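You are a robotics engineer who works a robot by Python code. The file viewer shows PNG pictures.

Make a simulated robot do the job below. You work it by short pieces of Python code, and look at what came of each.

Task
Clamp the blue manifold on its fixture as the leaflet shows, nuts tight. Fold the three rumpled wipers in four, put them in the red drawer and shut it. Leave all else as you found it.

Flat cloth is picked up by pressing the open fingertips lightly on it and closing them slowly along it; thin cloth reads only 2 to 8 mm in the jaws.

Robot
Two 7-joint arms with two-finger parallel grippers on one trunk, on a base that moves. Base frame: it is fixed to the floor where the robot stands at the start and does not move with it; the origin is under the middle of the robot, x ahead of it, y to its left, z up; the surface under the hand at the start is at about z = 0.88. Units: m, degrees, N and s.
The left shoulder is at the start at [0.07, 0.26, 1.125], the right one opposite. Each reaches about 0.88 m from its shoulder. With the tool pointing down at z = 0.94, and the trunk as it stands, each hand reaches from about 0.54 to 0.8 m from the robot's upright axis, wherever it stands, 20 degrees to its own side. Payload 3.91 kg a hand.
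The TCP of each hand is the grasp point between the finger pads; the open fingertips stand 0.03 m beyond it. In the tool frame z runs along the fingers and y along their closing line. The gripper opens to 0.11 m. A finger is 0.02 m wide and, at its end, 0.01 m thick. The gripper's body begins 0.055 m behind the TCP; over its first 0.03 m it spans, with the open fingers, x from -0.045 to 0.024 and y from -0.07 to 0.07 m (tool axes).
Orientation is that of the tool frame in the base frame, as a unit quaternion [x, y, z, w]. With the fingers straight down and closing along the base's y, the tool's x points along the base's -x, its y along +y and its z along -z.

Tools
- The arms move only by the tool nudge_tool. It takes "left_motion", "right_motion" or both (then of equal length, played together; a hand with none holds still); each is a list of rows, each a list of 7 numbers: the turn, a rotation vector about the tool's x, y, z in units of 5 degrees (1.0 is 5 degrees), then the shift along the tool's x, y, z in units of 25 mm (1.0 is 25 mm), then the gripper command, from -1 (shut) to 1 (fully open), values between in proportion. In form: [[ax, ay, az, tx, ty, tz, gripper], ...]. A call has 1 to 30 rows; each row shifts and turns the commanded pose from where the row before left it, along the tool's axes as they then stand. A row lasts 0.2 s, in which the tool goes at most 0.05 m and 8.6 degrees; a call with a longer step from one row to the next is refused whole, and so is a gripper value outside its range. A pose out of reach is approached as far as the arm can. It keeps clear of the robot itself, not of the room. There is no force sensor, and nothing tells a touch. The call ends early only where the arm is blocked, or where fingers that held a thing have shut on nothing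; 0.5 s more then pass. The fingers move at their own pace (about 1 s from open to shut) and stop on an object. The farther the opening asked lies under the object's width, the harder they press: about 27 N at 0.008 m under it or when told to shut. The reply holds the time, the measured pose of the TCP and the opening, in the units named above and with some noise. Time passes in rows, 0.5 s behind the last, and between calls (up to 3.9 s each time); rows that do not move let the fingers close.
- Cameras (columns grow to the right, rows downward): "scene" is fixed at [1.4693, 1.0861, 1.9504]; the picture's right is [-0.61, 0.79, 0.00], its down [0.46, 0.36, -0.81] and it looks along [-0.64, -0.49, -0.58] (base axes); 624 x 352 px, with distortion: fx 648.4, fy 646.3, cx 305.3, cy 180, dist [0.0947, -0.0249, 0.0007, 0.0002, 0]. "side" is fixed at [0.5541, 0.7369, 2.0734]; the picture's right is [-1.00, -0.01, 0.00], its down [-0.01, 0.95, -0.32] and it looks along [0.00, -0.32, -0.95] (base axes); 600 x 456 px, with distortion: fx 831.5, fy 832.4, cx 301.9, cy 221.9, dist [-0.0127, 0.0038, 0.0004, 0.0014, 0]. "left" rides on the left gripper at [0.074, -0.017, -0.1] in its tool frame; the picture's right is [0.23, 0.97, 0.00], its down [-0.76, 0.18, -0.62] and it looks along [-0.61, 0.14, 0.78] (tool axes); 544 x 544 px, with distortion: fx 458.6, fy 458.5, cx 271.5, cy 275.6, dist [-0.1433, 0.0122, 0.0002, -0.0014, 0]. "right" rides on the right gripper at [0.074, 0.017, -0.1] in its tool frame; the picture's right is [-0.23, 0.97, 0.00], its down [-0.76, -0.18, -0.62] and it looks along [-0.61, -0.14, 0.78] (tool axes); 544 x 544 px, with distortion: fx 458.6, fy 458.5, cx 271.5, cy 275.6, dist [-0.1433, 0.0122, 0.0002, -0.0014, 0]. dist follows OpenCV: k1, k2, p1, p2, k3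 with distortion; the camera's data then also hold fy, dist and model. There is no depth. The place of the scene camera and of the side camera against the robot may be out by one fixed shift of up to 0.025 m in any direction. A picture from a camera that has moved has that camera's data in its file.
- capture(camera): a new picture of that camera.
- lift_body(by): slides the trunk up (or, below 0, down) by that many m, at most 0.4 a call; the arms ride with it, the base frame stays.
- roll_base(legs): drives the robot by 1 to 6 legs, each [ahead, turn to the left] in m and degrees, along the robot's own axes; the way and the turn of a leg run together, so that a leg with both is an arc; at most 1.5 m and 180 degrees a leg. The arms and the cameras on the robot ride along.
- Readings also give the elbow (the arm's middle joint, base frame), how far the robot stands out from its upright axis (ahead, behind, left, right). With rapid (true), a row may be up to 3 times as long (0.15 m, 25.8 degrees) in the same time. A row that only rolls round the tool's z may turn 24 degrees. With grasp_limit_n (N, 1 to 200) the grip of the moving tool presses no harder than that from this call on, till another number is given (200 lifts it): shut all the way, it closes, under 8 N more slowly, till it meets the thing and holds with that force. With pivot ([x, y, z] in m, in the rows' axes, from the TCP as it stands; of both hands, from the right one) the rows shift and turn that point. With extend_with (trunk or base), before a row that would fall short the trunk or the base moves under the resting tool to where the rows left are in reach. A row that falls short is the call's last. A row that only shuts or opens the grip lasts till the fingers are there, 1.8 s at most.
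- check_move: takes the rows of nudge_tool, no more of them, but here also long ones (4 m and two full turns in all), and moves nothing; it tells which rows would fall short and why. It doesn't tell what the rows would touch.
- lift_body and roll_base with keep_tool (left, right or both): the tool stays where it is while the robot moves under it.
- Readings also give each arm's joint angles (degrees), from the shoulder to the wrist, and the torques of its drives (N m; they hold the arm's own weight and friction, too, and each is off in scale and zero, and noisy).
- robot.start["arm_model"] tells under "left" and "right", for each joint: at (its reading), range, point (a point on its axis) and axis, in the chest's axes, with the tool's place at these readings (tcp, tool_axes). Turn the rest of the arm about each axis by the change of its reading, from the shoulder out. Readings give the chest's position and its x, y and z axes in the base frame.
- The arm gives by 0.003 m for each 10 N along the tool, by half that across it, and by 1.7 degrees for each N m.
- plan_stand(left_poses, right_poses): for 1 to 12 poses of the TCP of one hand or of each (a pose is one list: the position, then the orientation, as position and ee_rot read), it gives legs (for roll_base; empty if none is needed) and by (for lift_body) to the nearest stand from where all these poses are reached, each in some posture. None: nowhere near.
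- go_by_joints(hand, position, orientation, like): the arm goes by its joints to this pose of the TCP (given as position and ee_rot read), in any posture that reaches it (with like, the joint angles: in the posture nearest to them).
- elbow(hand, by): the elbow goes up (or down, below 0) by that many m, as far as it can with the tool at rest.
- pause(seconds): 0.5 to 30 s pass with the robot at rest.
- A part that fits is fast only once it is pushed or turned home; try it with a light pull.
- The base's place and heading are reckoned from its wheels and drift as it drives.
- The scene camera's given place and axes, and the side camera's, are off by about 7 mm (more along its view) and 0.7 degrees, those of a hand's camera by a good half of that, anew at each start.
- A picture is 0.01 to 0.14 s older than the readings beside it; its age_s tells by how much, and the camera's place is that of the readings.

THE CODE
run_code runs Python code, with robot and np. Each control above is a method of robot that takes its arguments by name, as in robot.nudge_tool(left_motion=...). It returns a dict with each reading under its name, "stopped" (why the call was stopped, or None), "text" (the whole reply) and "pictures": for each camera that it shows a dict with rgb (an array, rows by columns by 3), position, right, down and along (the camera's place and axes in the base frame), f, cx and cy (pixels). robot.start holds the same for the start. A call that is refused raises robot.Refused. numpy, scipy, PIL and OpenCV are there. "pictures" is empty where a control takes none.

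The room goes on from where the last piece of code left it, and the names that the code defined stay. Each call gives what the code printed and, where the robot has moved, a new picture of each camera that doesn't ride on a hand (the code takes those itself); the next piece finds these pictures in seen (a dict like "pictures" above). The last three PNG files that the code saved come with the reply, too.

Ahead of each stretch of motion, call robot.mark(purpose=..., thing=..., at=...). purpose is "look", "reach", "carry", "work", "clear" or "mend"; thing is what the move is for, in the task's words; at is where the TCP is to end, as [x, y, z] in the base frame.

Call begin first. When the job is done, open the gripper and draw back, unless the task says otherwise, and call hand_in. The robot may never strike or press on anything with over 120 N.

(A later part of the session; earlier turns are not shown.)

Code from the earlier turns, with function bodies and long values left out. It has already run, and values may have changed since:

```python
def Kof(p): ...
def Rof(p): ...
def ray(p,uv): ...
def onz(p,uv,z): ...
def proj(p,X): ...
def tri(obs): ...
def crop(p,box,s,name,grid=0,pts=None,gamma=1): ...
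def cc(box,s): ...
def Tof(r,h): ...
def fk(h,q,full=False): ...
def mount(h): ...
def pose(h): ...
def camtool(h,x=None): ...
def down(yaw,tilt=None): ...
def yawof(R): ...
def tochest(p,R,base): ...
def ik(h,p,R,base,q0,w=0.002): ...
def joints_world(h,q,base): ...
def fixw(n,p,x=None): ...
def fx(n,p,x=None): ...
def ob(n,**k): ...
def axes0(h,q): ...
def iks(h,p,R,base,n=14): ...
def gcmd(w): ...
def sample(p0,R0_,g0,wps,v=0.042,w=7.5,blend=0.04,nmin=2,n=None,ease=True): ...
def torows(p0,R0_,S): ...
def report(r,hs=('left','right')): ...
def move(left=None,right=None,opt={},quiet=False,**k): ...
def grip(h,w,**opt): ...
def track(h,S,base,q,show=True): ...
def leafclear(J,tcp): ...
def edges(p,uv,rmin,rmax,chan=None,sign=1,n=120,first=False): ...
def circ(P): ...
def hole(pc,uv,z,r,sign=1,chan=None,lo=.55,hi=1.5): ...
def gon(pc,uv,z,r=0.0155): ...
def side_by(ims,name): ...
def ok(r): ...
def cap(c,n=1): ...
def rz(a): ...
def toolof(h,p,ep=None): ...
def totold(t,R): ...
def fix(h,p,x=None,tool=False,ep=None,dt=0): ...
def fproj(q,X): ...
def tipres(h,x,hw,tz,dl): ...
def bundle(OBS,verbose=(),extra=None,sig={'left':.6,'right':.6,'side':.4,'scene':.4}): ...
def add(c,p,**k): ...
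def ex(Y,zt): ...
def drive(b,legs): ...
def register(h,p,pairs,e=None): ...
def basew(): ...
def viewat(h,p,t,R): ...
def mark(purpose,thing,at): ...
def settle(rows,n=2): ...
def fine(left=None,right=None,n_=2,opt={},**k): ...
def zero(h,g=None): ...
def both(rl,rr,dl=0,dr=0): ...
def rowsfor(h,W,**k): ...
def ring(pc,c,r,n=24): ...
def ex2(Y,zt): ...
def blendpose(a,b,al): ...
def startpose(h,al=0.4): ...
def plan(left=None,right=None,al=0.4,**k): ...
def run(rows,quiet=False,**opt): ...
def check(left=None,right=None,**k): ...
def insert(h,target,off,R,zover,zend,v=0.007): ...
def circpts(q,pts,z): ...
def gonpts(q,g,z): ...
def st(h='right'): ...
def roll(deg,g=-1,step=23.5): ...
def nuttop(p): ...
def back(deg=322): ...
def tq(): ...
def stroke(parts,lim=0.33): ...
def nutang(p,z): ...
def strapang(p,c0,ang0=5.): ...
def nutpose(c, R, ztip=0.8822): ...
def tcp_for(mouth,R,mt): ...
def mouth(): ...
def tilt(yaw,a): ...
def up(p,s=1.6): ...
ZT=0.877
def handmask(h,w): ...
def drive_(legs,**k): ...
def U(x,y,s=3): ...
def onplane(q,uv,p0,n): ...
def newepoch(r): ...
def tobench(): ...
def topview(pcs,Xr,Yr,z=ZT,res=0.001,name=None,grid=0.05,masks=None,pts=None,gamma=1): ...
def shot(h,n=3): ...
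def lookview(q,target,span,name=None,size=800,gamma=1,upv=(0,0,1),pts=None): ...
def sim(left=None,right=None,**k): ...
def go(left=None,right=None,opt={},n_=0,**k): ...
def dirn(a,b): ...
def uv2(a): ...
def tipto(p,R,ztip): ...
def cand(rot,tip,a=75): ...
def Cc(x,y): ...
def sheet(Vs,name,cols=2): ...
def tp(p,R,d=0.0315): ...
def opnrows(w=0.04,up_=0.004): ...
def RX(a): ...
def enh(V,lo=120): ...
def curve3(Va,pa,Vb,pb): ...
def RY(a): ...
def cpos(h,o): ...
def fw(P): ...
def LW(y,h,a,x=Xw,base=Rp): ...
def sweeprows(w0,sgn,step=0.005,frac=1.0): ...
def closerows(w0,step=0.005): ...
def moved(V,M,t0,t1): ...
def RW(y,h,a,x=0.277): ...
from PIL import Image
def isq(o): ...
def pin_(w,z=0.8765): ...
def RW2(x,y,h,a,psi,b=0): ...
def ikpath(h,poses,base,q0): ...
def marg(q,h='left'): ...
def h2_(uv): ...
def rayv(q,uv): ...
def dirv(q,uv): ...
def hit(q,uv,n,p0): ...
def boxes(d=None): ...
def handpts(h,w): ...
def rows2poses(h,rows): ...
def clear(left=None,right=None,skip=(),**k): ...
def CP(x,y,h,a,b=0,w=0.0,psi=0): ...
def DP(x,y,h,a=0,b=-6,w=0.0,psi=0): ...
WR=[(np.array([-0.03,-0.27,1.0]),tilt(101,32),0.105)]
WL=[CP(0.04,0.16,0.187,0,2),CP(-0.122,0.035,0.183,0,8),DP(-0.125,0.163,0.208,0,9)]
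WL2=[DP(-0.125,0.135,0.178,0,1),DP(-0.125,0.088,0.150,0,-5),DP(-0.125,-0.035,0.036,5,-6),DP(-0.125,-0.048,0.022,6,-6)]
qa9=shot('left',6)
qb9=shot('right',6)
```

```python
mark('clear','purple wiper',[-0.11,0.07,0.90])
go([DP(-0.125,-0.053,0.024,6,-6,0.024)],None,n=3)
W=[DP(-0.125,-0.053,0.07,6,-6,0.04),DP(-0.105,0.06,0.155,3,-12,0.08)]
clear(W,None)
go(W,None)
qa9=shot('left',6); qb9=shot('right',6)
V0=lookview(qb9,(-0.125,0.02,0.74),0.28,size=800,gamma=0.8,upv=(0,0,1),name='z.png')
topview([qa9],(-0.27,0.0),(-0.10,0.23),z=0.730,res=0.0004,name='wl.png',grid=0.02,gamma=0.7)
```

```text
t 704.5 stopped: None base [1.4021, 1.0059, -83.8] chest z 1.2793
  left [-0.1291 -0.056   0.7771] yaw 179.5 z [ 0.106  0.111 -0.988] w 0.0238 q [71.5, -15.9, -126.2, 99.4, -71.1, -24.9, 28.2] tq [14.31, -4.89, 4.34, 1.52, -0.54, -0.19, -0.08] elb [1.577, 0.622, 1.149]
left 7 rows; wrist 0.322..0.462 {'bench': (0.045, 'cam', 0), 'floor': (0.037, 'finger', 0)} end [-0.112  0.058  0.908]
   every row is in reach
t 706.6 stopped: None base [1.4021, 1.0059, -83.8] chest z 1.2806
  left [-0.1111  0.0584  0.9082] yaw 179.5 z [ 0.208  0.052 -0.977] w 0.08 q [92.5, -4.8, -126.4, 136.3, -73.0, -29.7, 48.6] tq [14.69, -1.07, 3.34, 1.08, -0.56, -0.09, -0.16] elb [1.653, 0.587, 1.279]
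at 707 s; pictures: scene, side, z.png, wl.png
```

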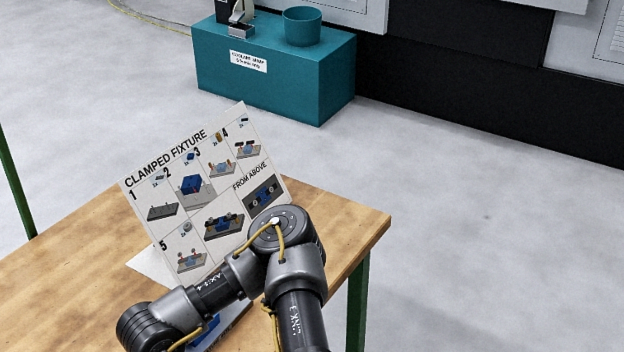

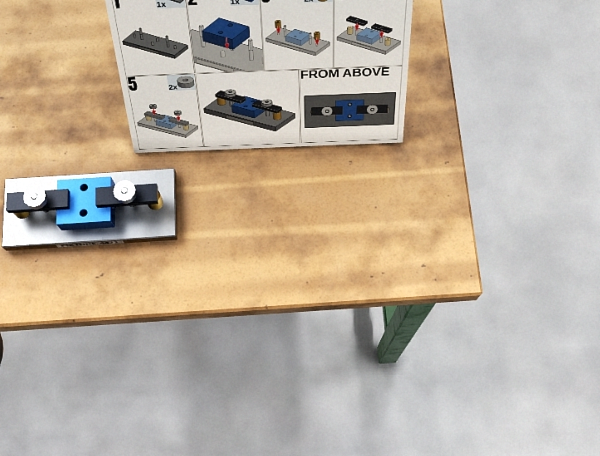

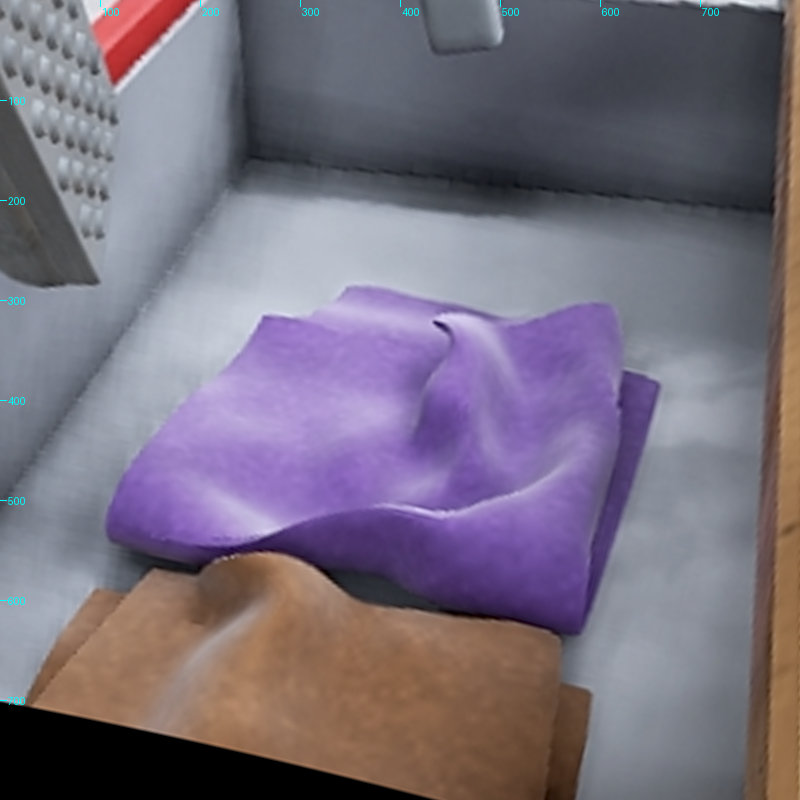

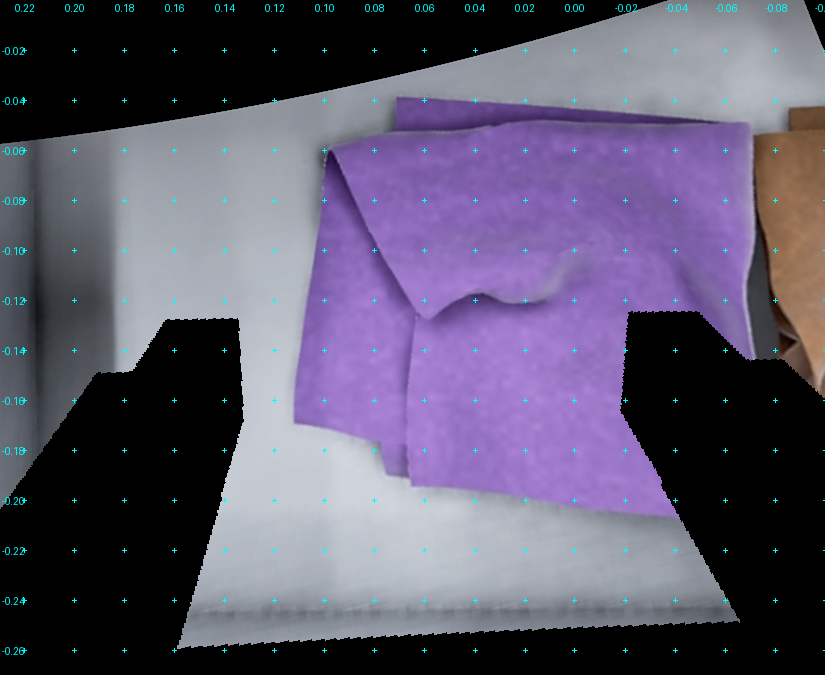

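```python
RA=tilt(45,20); RB=tilt(-135,14)
WL=[(np.array([-0.07,0.13,0.99]),down(-170),0.06),(np.array([0.20,0.27,1.03]),RB,0.06)]
WR=[(np.array([0.03,-0.12,1.02]),tilt(70,26),0.07),(tp(np.array([0.150,0.035,ZT+0.085]),RA),RA,0.06)]
clear(WL,WR); sim(WL,WR)
mark('reach','white wiper',tp(np.array([0.176,0.062,ZT]),RA))
go(WL,WR)
qa9=shot('left',6); qb9=shot('right',6)
Image.fromarray(np.hstack([np.array(qa9['rgb']).astype(np.uint8),np.array(qb9['rgb']).astype(np.uint8)])).save('hands.png')
topview([qb9],(0.10,0.36),(-0.14,0.16),z=0.879,res=0.0004,name='wr.png',grid=0.02,gamma=2)
```

```text
left 12 rows; wrist 0.312..0.605 {} end [0.2  0.27 1.03]
right 12 rows; wrist 0.366..0.552 {} end [0.142 0.027 0.992]
   every row is in reach
left 12 rows; end q [ 104.   21. -135.   55.  -67.   47.  -11.] max err 0.00 elbow [-0.01  0.32  1.35]
right 12 rows; end q [  95.   -4. -108.   78.  -57.   -4.  129.] max err 0.00 elbow [ 0.02 -0.25  1.31]
t 709.4 stopped: None base [1.4021, 1.0059, -83.8] chest z 1.2792
  left [0.1997 0.2699 1.0299] yaw -135.0 z [-0.17  -0.17  -0.971] w 0.06 q [103.2, 19.8, -133.0, 51.4, -70.1, 46.8, -14.4] tq [24.64, -1.48, 3.19, -4.62, -0.11, 0.13, -0.1] elb [1.813, 0.622, 1.342]
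  right [0.1423 0.0276 0.9914] yaw 45.0 z [ 0.238  0.246 -0.939] w 0.0618 q [95.1, -3.8, -107.3, 78.3, -57.8, -3.9, 128.8] tq [22.69, -1.59, 7.3, -0.66, 0.62, -0.33, 0.17] elb [1.246, 0.542, 1.303]
at 709 s; pictures: scene, side, hands.png, wr.png
```

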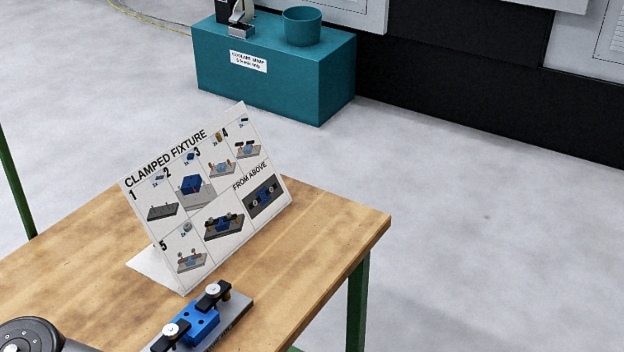

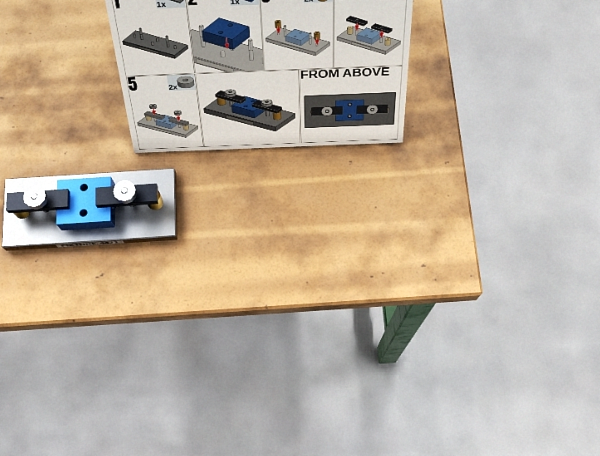

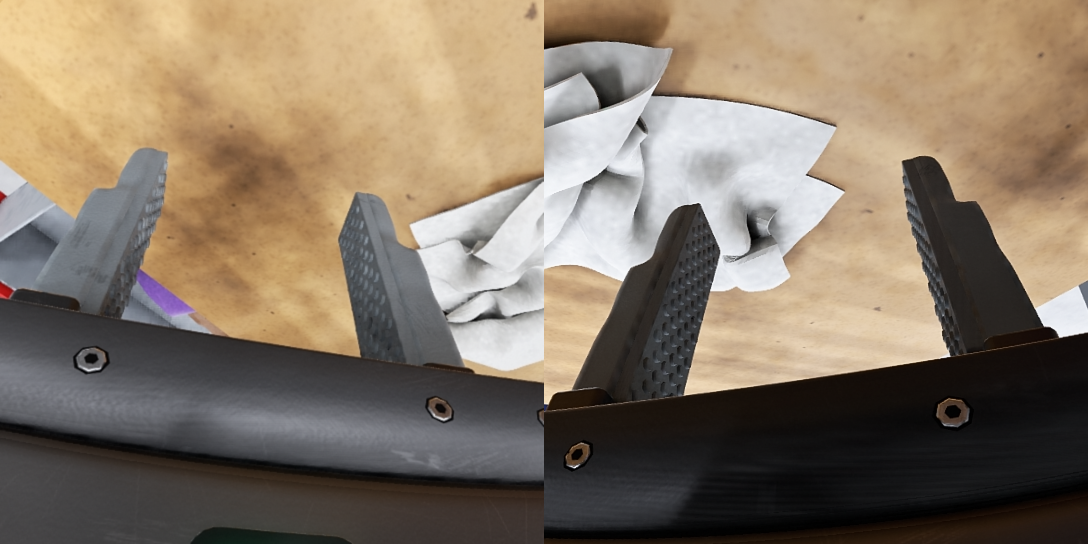

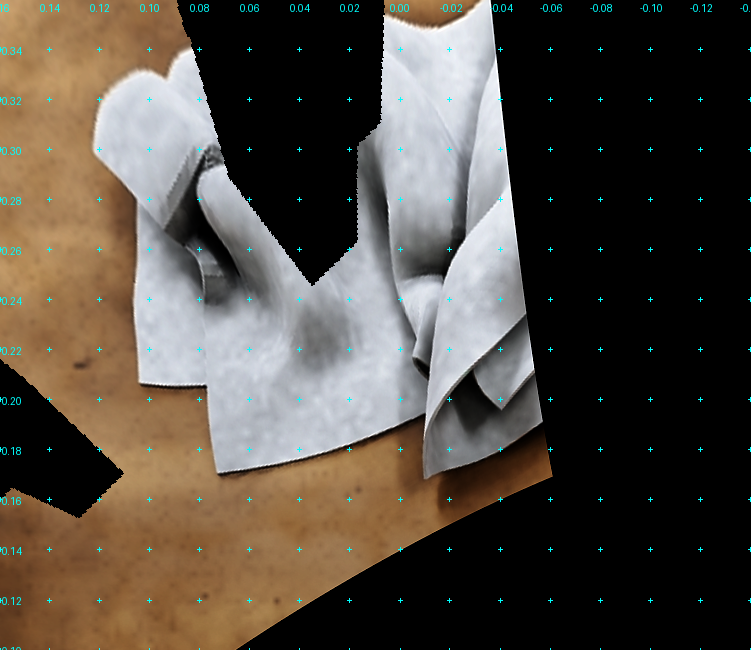

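```python
def cornerpinch(c,yaw,a,u,depth=0.027,out=0.008,z=0.8758):
    u=np.array(u,float);u/=np.linalg.norm(u); w=depth+out
    R=tilt(yaw,a); look=np.array([np.cos(np.radians(yaw)),np.sin(np.radians(yaw))])
    xy=np.array(c)+u*(depth-w/2)+look*0.003*np.sign(a)
    return xy,R,w
xy,RA,wA=cornerpinch((0.1705,0.0725),52,11,(0.79,-0.61))
WR=[(tipto(xy,RA,0.90),RA,wA),(tipto(xy,RA,0.8755),RA,wA)]
clear(None,WR,skip=('bench',))
go(None,WR,v=0.02,blend=0.008)
st('right')
run({'right':[list(r) for r in closerows(wA,0.005)]})
st('right')
qb9=shot('right',8)
V1=lookview(qb9,(xy[0],xy[1],0.885),0.10,size=700,gamma=1.5,upv=(0,0,1),name='z.png')
```

```text
right 5 rows; wrist 0.568..0.646 {} end [0.176 0.064 0.908]
   every row is in reach
t 711.3 stopped: None base [1.4021, 1.0059, -83.7] chest z 1.2803
  right [0.1763 0.0644 0.9127] yaw 51.8 z [ 0.124  0.149 -0.981] w 0.0351 q [86.4, -23.6, -125.0, 36.7, -54.3, 20.5, 109.8] tq [17.3, -2.59, 2.58, -1.02, -0.01, 0.05, 0.18] elb [1.361, 0.595, 1.242]
  meas z 0.9127 cmd z 0.9082  xy err [0.0001 0.0001]  yaw lag -0.2
t 718.7 stopped: None base [1.4021, 1.0059, -83.8] chest z 1.28
  right [0.1776 0.0631 0.9126] yaw 52.2 z [ 0.126  0.146 -0.981] w 0.0058 q [86.5, -23.6, -125.1, 36.7, -54.4, 20.5, 109.4] tq [16.3, -3.98, 2.42, -0.43, -0.09, 0.43, 0.17] elb [1.361, 0.595, 1.242]
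  meas z 0.9126 cmd z 0.9079  xy err [ 0.0014 -0.0013]  yaw lag 0.2
at 719 s; pictures: scene, side, z.png
```

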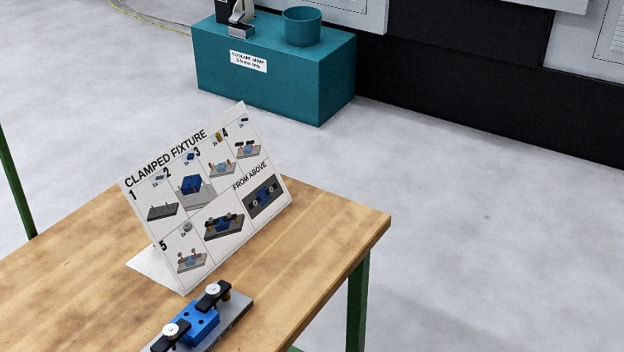

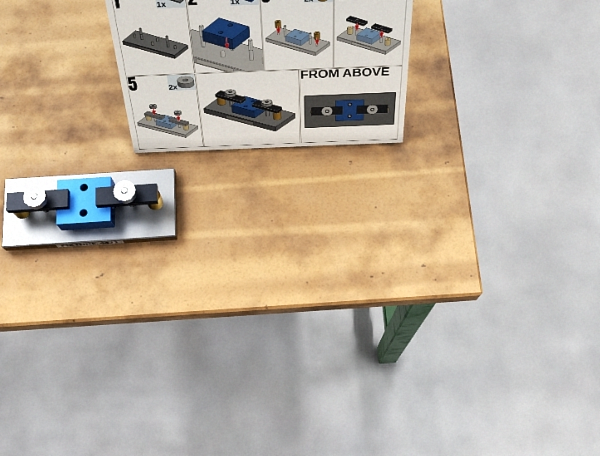

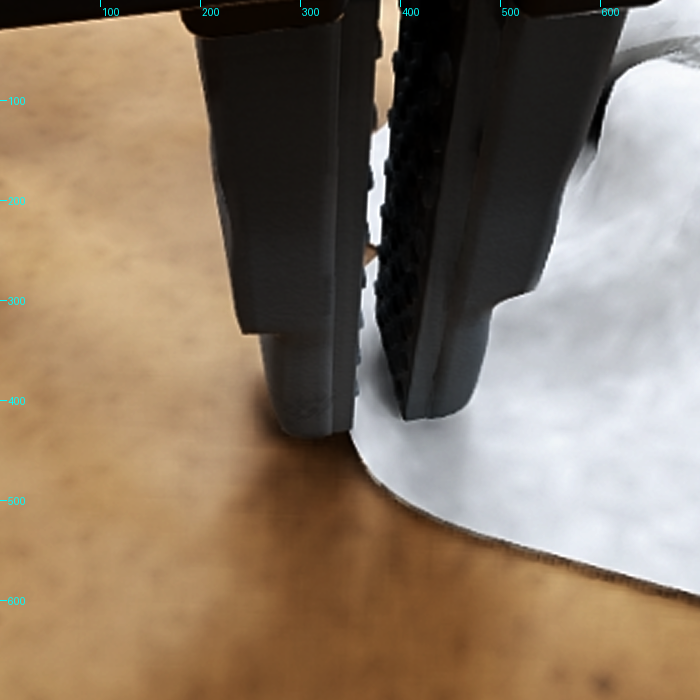

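```python
RA2=tilt(85,12)
WR=[(tipto(xy+[0,-0.005],RA,0.91),RA,0.0),(tipto((0.18,-0.13),RA2,ZT+0.12),RA2,0.0)]
RB=tilt(-135,-8)
WL=[(np.array([0.2,0.26,1.03]),tilt(-135,10),0.05),(tipto((0.215,0.125),RB,ZT+0.075),RB,0.05)]
clear(WL,WR,skip=('bench',))
mark('reach','white wiper',tp(np.array([0.212,0.098,ZT]),RB))
go(WL,WR,al=0,v=0.03)
qa9=shot('left',6); qb9=shot('right',6)
Image.fromarray(np.hstack([np.array(qa9['rgb']).astype(np.uint8),np.array(qb9['rgb']).astype(np.uint8)])).save('hands.png')
topview([qa9],(0.10,0.36),(-0.08,0.22),z=0.879,res=0.0004,name='wl.png',grid=0.02,gamma=2)
```

```text
left 8 rows; wrist 0.572..0.597 {} end [0.212 0.122 0.985]
right 8 rows; wrist 0.554..0.639 {} end [ 0.179 -0.137  1.03 ]
   every row is in reach
t 721.2 stopped: None base [1.4021, 1.0059, -83.7] chest z 1.279
  left [0.2115 0.1218 0.984 ] yaw -134.9 z [ 0.103  0.096 -0.99 ] w 0.0499 q [100.1, 8.5, -122.6, 68.0, -66.2, 12.7, 15.2] tq [23.38, -0.78, 4.07, -3.8, -0.07, -0.27, -0.15] elb [1.739, 0.597, 1.329]
  right [ 0.1799 -0.1369  1.0295] yaw 84.8 z [ 0.015  0.205 -0.979] w 0.0017 q [106.6, 10.5, -123.0, 78.9, -50.8, 24.5, 79.5] tq [23.98, -1.81, 5.83, -2.87, 0.37, 0.02, 0.03] elb [1.148, 0.54, 1.371]
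at 722 s; pictures: scene, side, hands.png, wl.png
```

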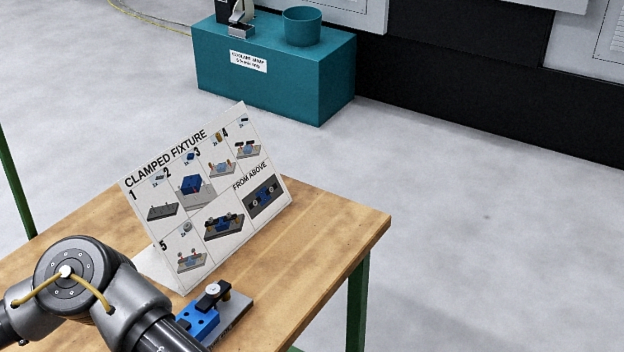

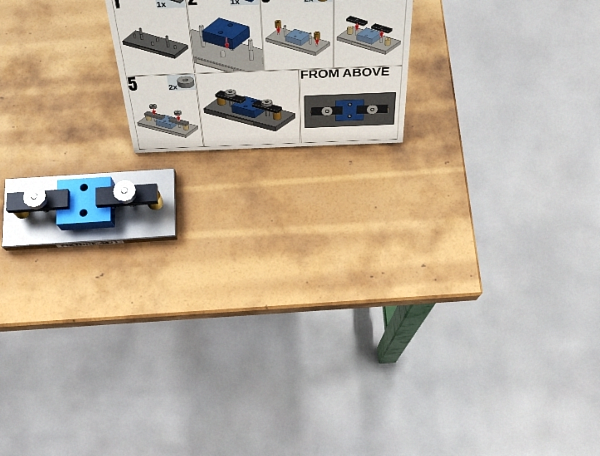

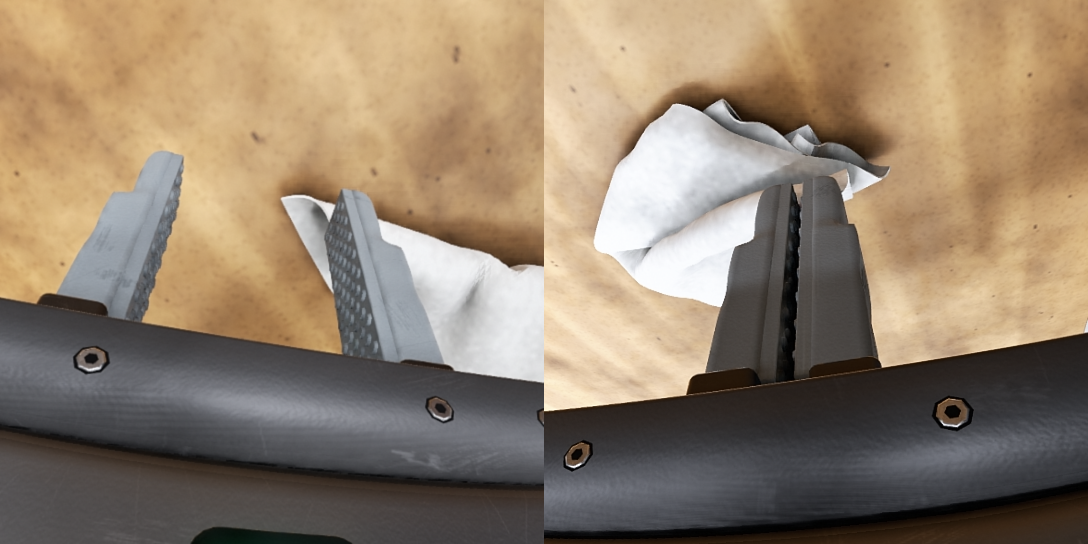

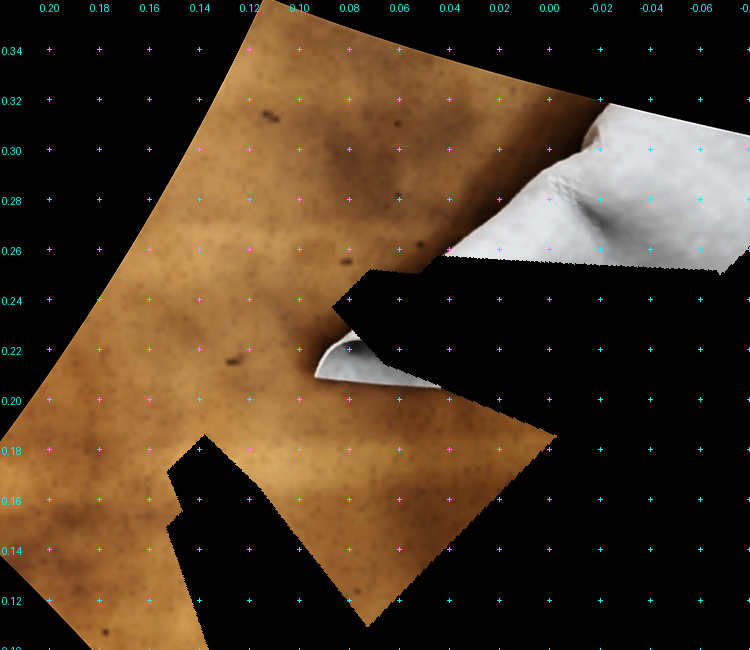

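```python
RB=tilt(-70,3)
WL=[(tipto((0.215,0.078),RB,ZT+0.045),RB,0.05)]
clear(WL,None,skip=('bench',))
go(WL,None)
qa10=shot('left',6)
V1=lookview(qa10,(0.22,0.06,0.885),0.13,size=700,gamma=1.8,upv=(0,0,1))
V0=lookview(qa9,(0.22,0.06,0.885),0.13,size=700,gamma=1.8,upv=(0,0,1))
sheet([V0,V1],'z.png',2)
topview([qa10],(0.14,0.32),(-0.04,0.14),z=0.880,res=0.0003,name='wl.png',grid=0.02,gamma=2)
```

```text
left 11 rows; wrist 0.576..0.600 {} end [0.214 0.08  0.954]
   every row is in reach
t 724.0 stopped: None base [1.4021, 1.0059, -83.7] chest z 1.279
  left [0.2142 0.0795 0.9533] yaw -69.9 z [ 0.015 -0.045 -0.999] w 0.0499 q [89.5, 6.0, -106.2, 52.1, -74.2, 10.7, 67.0] tq [23.98, -0.96, 4.51, -1.94, 0.09, -0.14, -0.12] elb [1.72, 0.591, 1.267]
at 724 s; pictures: scene, side, z.png, wl.png
```

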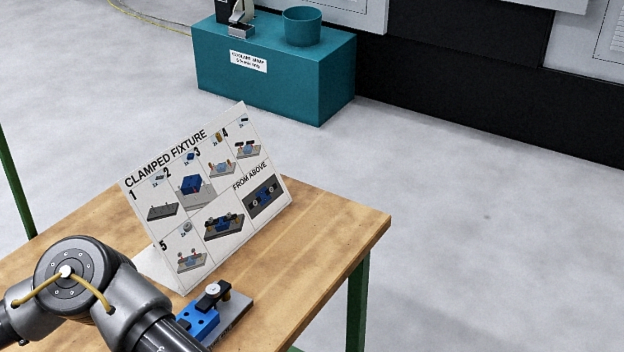

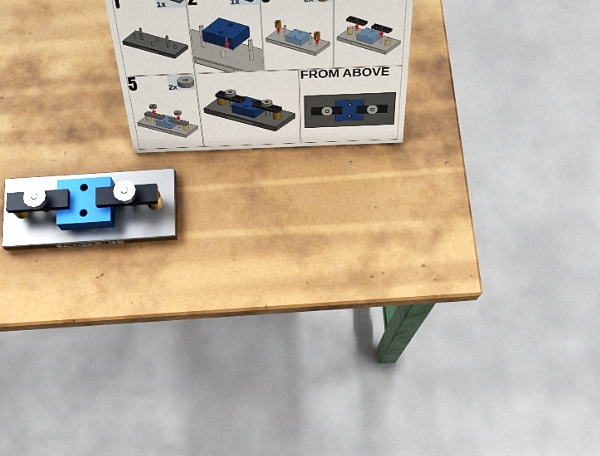

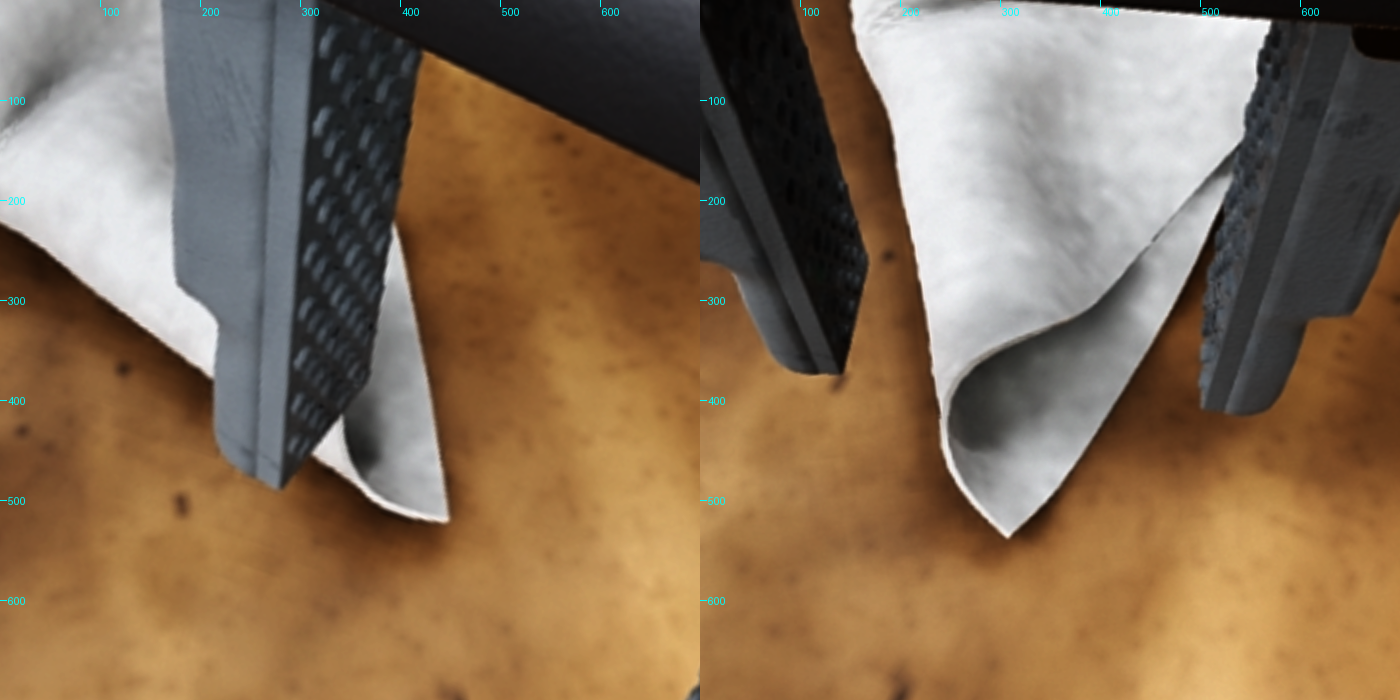

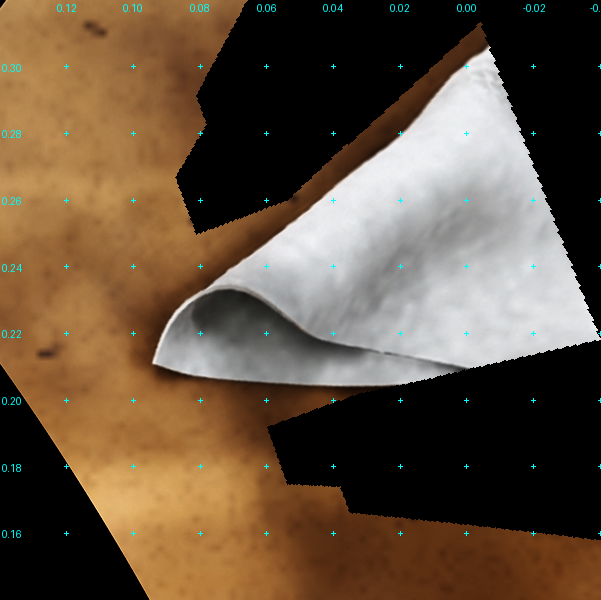

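```python
xyB=(0.2185,0.079)
WL=[(tipto(xyB,RB,0.895),RB,0.042),(tipto(xyB,RB,0.877),RB,0.042)]
clear(WL,None,skip=('bench',))
go(WL,None,v=0.015,blend=0.006)
st('left')
run({'left':[list(r) for r in closerows(0.042,0.007)]})
st('left')
qa10=shot('left',6)
V1=lookview(qa10,(0.22,0.07,0.885),0.10,size=700,gamma=1.8,upv=(0,0,1),name='z.png')
```

```text
left 3 rows; wrist 0.604..0.615 {} end [0.218 0.081 0.909]
   every row is in reach
t 725.4 stopped: None base [1.4021, 1.0059, -83.7] chest z 1.2795
  left [0.2174 0.0802 0.9104] yaw -70.0 z [ 0.017 -0.044 -0.999] w 0.042 q [85.9, 3.7, -110.7, 46.7, -69.1, 12.3, 65.3] tq [21.82, -1.62, 3.18, -2.21, -0.03, 0.04, -0.13] elb [1.705, 0.591, 1.242]
  meas z 0.9104 cmd z 0.9090  xy err [-0.0006 -0.0003]  yaw lag 0.0
t 728.5 stopped: None base [1.4021, 1.0059, -83.7] chest z 1.2794
  left [0.2191 0.0805 0.9105] yaw -69.9 z [ 0.018 -0.044 -0.999] w 0.002 q [85.9, 3.6, -110.6, 46.2, -69.2, 12.4, 65.0] tq [20.2, -1.86, 3.01, -1.03, -0.41, 0.67, -0.1] elb [1.704, 0.591, 1.241]
  meas z 0.9105 cmd z 0.9087  xy err [ 0.0011 -0.    ]  yaw lag 0.1
at 729 s; pictures: scene, side, z.png
```

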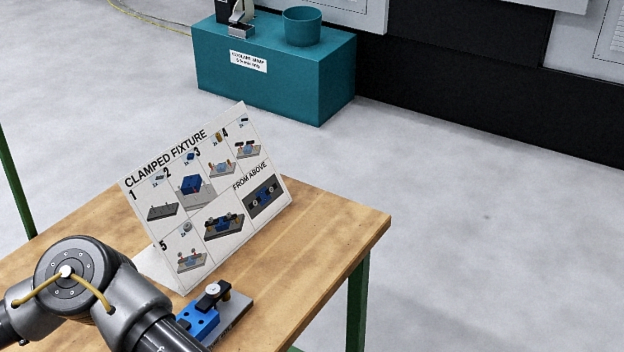

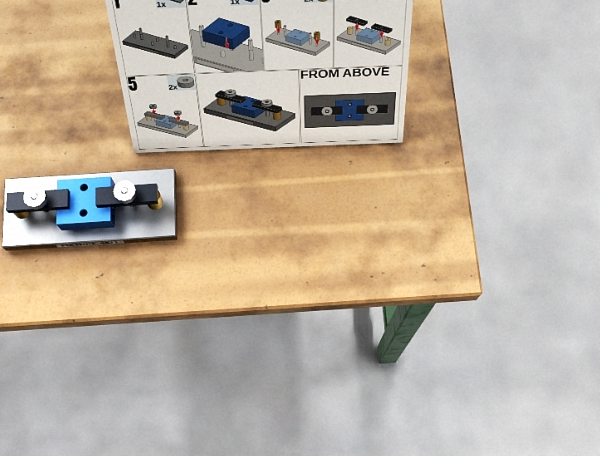

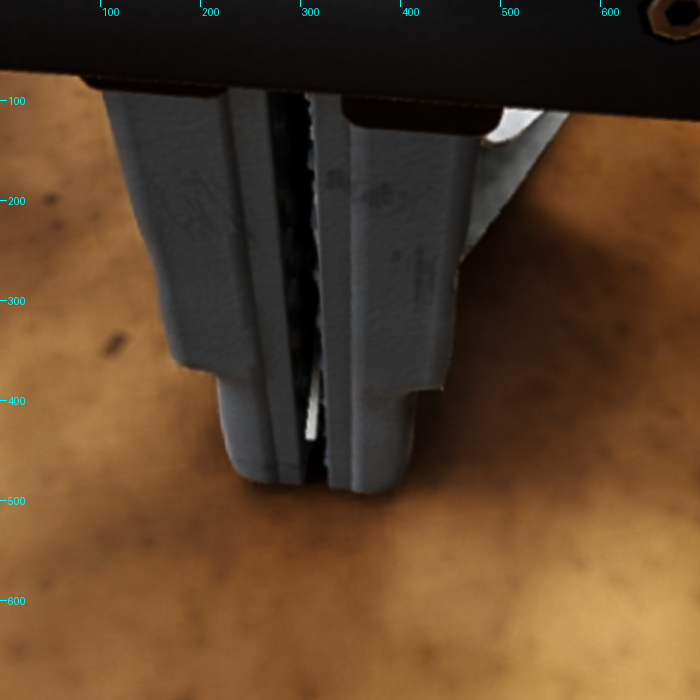

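```python
RLf=tilt(-90,8); RRf=tilt(90,8)
def LF_(x,y,h,b=0,w=0.0): R=RY(b)@RLf; return (tp(np.array([x,y,ZT+h]),R),R,w)
def RF_(x,y,h,b=0,w=0.0): R=RY(b)@RRf; return (tp(np.array([x,y,ZT+h]),R),R,w)
WL=[(tipto((0.215,0.085),RB,0.92),RB,0.0),LF_(0.16,0.16,0.22),LF_(0.10,0.208,0.35)]
WR=[RF_(0.175,-0.125,0.14),RF_(0.15,-0.095,0.24),RF_(0.10,-0.068,0.35)]
clear(WL,WR,skip=('bench',),v=0.03)
rows=plan(WL,WR,v=0.03)[0]
a=rows2poses('left',rows['left']); b=rows2poses('right',rows['right'])
print([round(float(np.linalg.norm((x[0]+0.025*x[1][:,2])-(y[0]+0.025*y[1][:,2]))),3) for x,y in zip(a,b)])
```

```text
left 15 rows; wrist 0.492..0.609 {} end [0.1   0.212 1.258]
right 15 rows; wrist 0.531..0.555 {} end [ 0.1   -0.072  1.258]
   every row is in reach
[0.242, 0.238, 0.238, 0.239, 0.241, 0.244, 0.247, 0.251, 0.255, 0.259, 0.263, 0.268, 0.272, 0.276, 0.278]
at 729 s; pictures: scene, side
```

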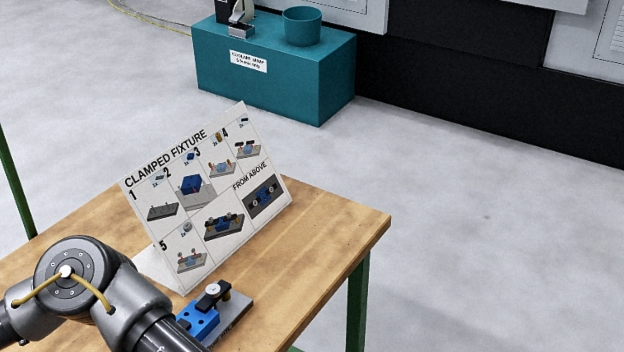

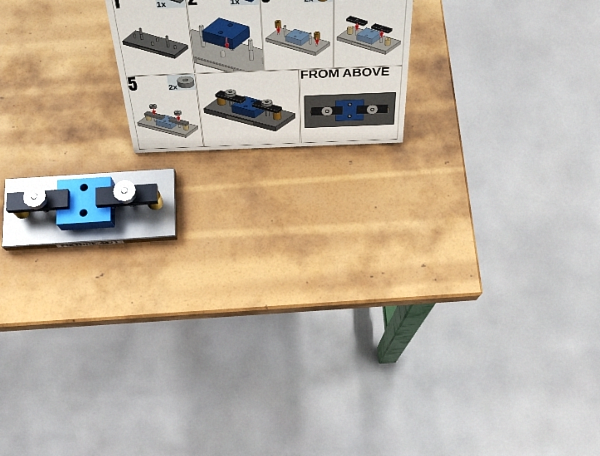

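```python
WL=[(tipto((0.215,0.085),RB,0.92),RB,0.0),LF_(0.17,0.16,0.22),LF_(0.10,0.20,0.35),LF_(0.01,0.21,0.355)]
WR=[RF_(0.175,-0.125,0.14),RF_(0.16,-0.095,0.24),RF_(0.10,-0.072,0.35),RF_(0.01,-0.07,0.355)]
mark('work','white wiper',WL[-1][0])
go(WL,WR,v=0.03,al=0)
qa10=shot('left',3); qb10=shot('right',3)
Image.fromarray(np.hstack([np.array(qa10['rgb']).astype(np.uint8),np.array(qb10['rgb']).astype(np.uint8)])).save('hands.png')
```

```text
t 732.5 stopped: None base [1.4021, 1.0059, -83.8] chest z 1.279
  left [0.0104 0.215  1.2631] yaw -89.9 z [-0.004 -0.137 -0.991] w 0.002 q [144.6, 39.1, -121.1, 114.9, -70.1, 42.2, 73.3] tq [13.18, -5.64, 4.59, -5.16, -0.39, -0.06, -0.14] elb [1.905, 0.8, 1.523]
  right [ 0.0103 -0.0738  1.263 ] yaw 90.0 z [-0.002  0.14  -0.99 ] w 0.0017 q [133.4, 10.3, -101.9, 104.2, -64.7, 39.3, 102.2] tq [16.2, 2.01, 5.23, -3.6, -0.26, 0.09, 0.19] elb [1.144, 0.627, 1.534]
at 736 s; pictures: scene, side, hands.png
```

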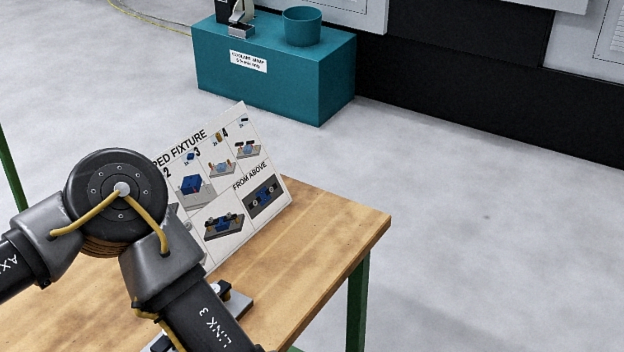

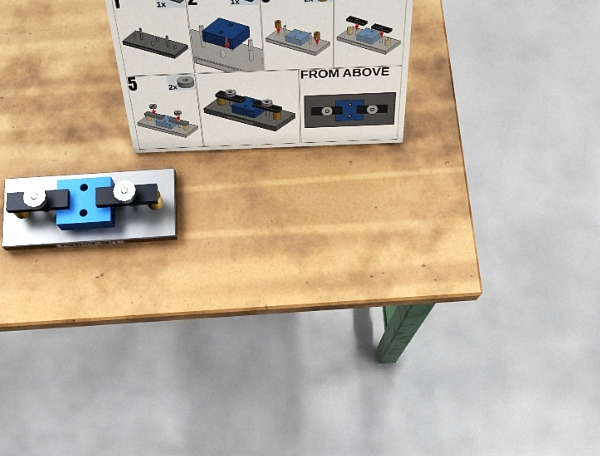

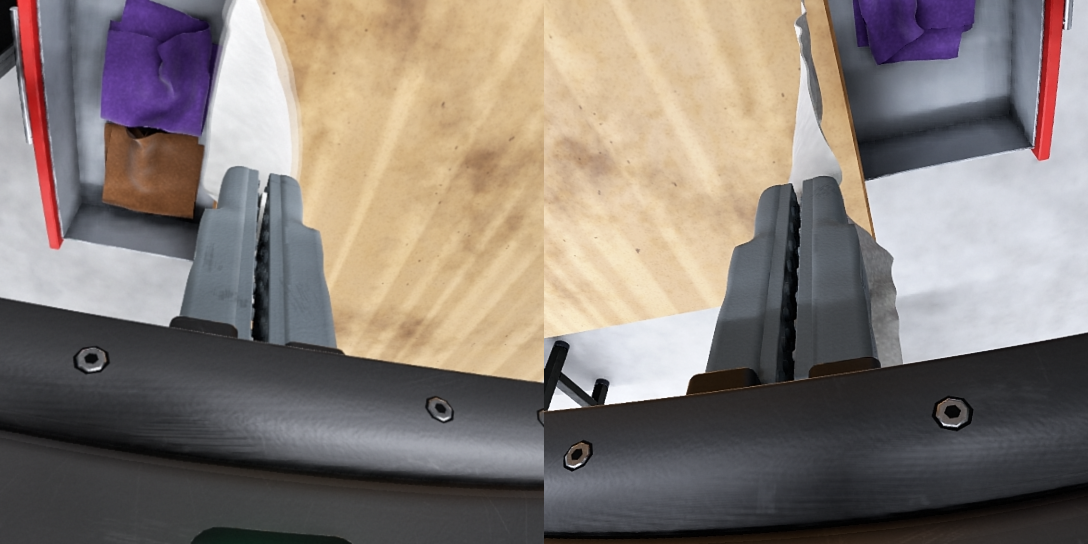

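```python
YL_,YR_=0.213,-0.073
pth=[(0.03,0.338,0),(0.095,0.297,-4),(0.258,0.142,-13),(0.245,0.135,-15),(0.17,0.085,-24)]
WL=[LF_(x,YL_,h,b) for x,h,b in pth]; WR=[RF_(x,YR_,h,b) for x,h,b in pth]
clear(WL,WR,v=0.02,blend=0.012)
go(WL,WR,v=0.02,blend=0.012)
qa10=shot('left',6); qb10=shot('right',6)
Image.fromarray(np.hstack([np.array(qa10['rgb']).astype(np.uint8),np.array(qb10['rgb']).astype(np.uint8)])).save('hands.png')
topview([qa10],(0.02,0.32),(-0.12,0.28),z=0.879,res=0.0005,name='wl.png',grid=0.02,gamma=2)
topview([qb10],(0.02,0.32),(-0.14,0.26),z=0.879,res=0.0005,name='wr.png',grid=0.02,gamma=2)
```

```text
left 24 rows; wrist 0.415..0.566 {} end [0.157 0.217 0.99 ]
right 24 rows; wrist 0.461..0.599 {} end [ 0.157 -0.077  0.99 ]
   every row is in reach
t 740.8 stopped: None base [1.4021, 1.0059, -83.8] chest z 1.2801
  left [0.1582 0.2161 0.9899] yaw -93.3 z [ 0.4   -0.139 -0.906] w 0.002 q [103.5, 39.7, -123.0, 105.1, -45.5, -13.2, 59.2] tq [19.15, -0.92, 5.69, -2.65, -0.13, -0.62, -0.16] elb [1.921, 0.691, 1.336]
  right [ 0.1575 -0.0772  0.9904] yaw 93.1 z [ 0.404  0.14  -0.904] w 0.0017 q [105.2, 3.2, -125.2, 95.5, -47.2, -12.3, 90.5] tq [22.52, -0.13, 4.79, -1.77, -0.56, -0.4, 0.13] elb [1.196, 0.541, 1.362]
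at 741 s; pictures: scene, side, hands.png, wl.png, wr.png
```

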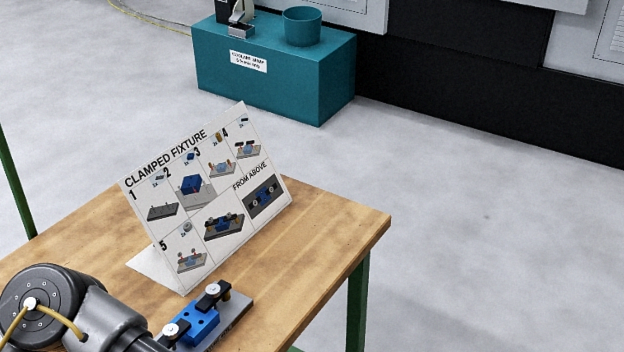

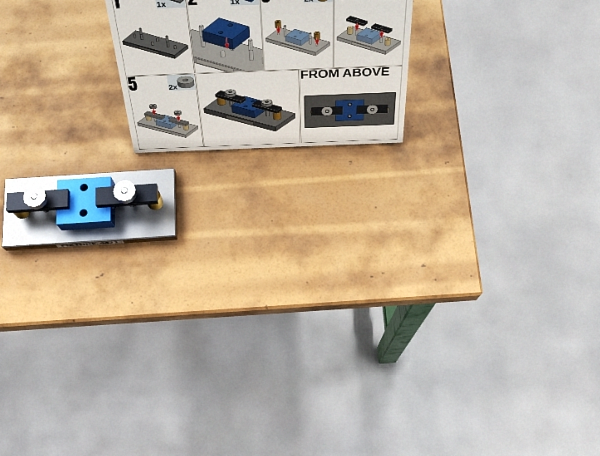

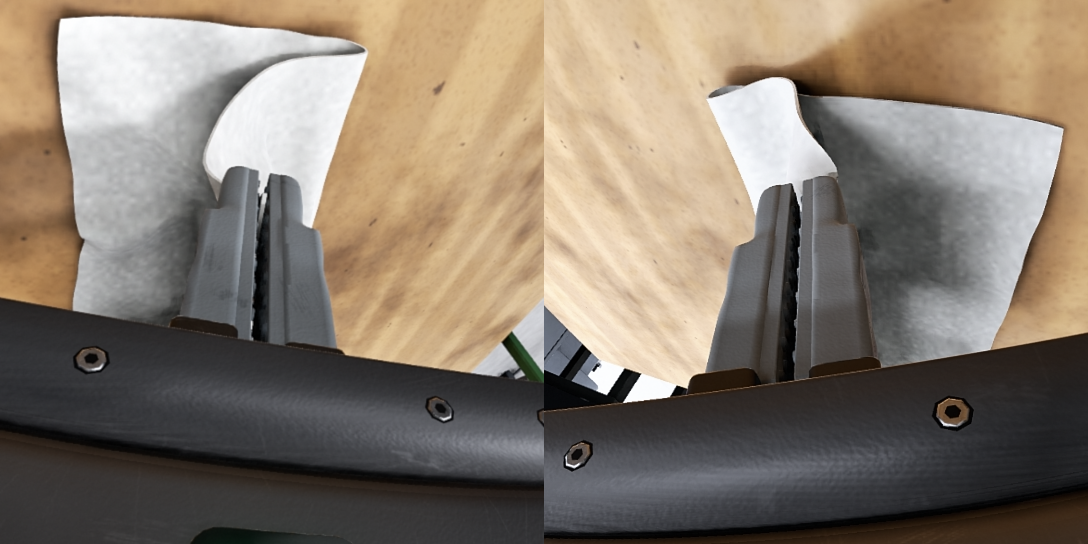

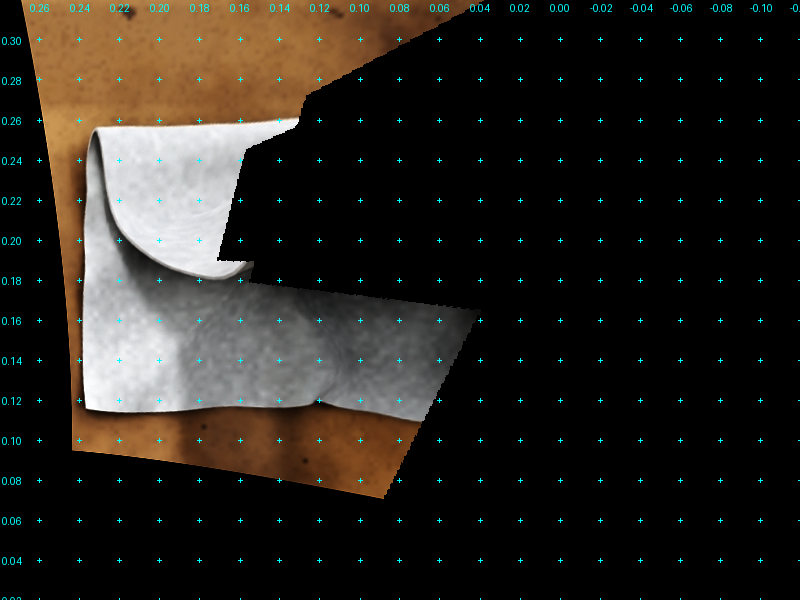

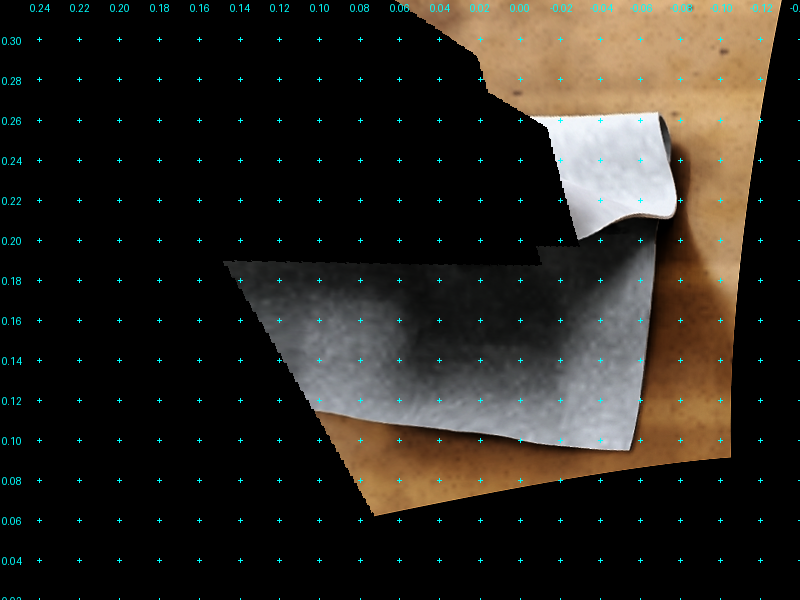

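```python
WL=[LF_(0.138,0.222,0.045,-33),LF_(0.117,0.228,0.016,-38)]
WR=[RF_(0.133,-0.064,0.045,-33),RF_(0.106,-0.058,0.016,-38)]
clear(WL,WR,v=0.015,blend=0.01)
go(WL,WR,v=0.015,blend=0.01)
qa10=shot('left',6); qb10=shot('right',6)
Image.fromarray(np.hstack([np.array(qa10['rgb']).astype(np.uint8),np.array(qb10['rgb']).astype(np.uint8)])).save('hands.png')
V0=lookview(qa10,(0.13,0.225,0.885),0.12,size=700,gamma=1.8,upv=(0,0,1))
V1=lookview(qb10,(0.12,-0.055,0.885),0.12,size=700,gamma=1.8,upv=(0,0,1))
sheet([V0,V1],'z.png',2)
```

```text
left 9 rows; wrist 0.408..0.454 {'bench': (0.009, 'finger', 8)} end [0.098 0.232 0.918]
right 9 rows; wrist 0.452..0.495 {'bench': (0.009, 'finger', 8)} end [ 0.087 -0.062  0.918]
   every row is in reach
t 743.2 stopped: None base [1.4021, 1.0059, -83.8] chest z 1.2799
  left [0.0984 0.2316 0.917 ] yaw -94.7 z [ 0.61  -0.141 -0.78 ] w 0.002 q [87.3, 50.8, -123.1, 117.9, -24.6, -43.0, 41.6] tq [15.27, 1.32, 5.11, -0.23, 0.67, -0.97, -0.18] elb [1.971, 0.741, 1.251]
  right [ 0.0873 -0.0621  0.9175] yaw 94.8 z [ 0.607  0.139 -0.782] w 0.0017 q [91.9, -2.0, -124.5, 106.4, -58.9, -45.8, 104.8] tq [19.45, -0.85, 4.68, 0.19, -0.71, -0.55, 0.12] elb [1.231, 0.537, 1.275]
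at 743 s; pictures: scene, side, hands.png, z.png
```

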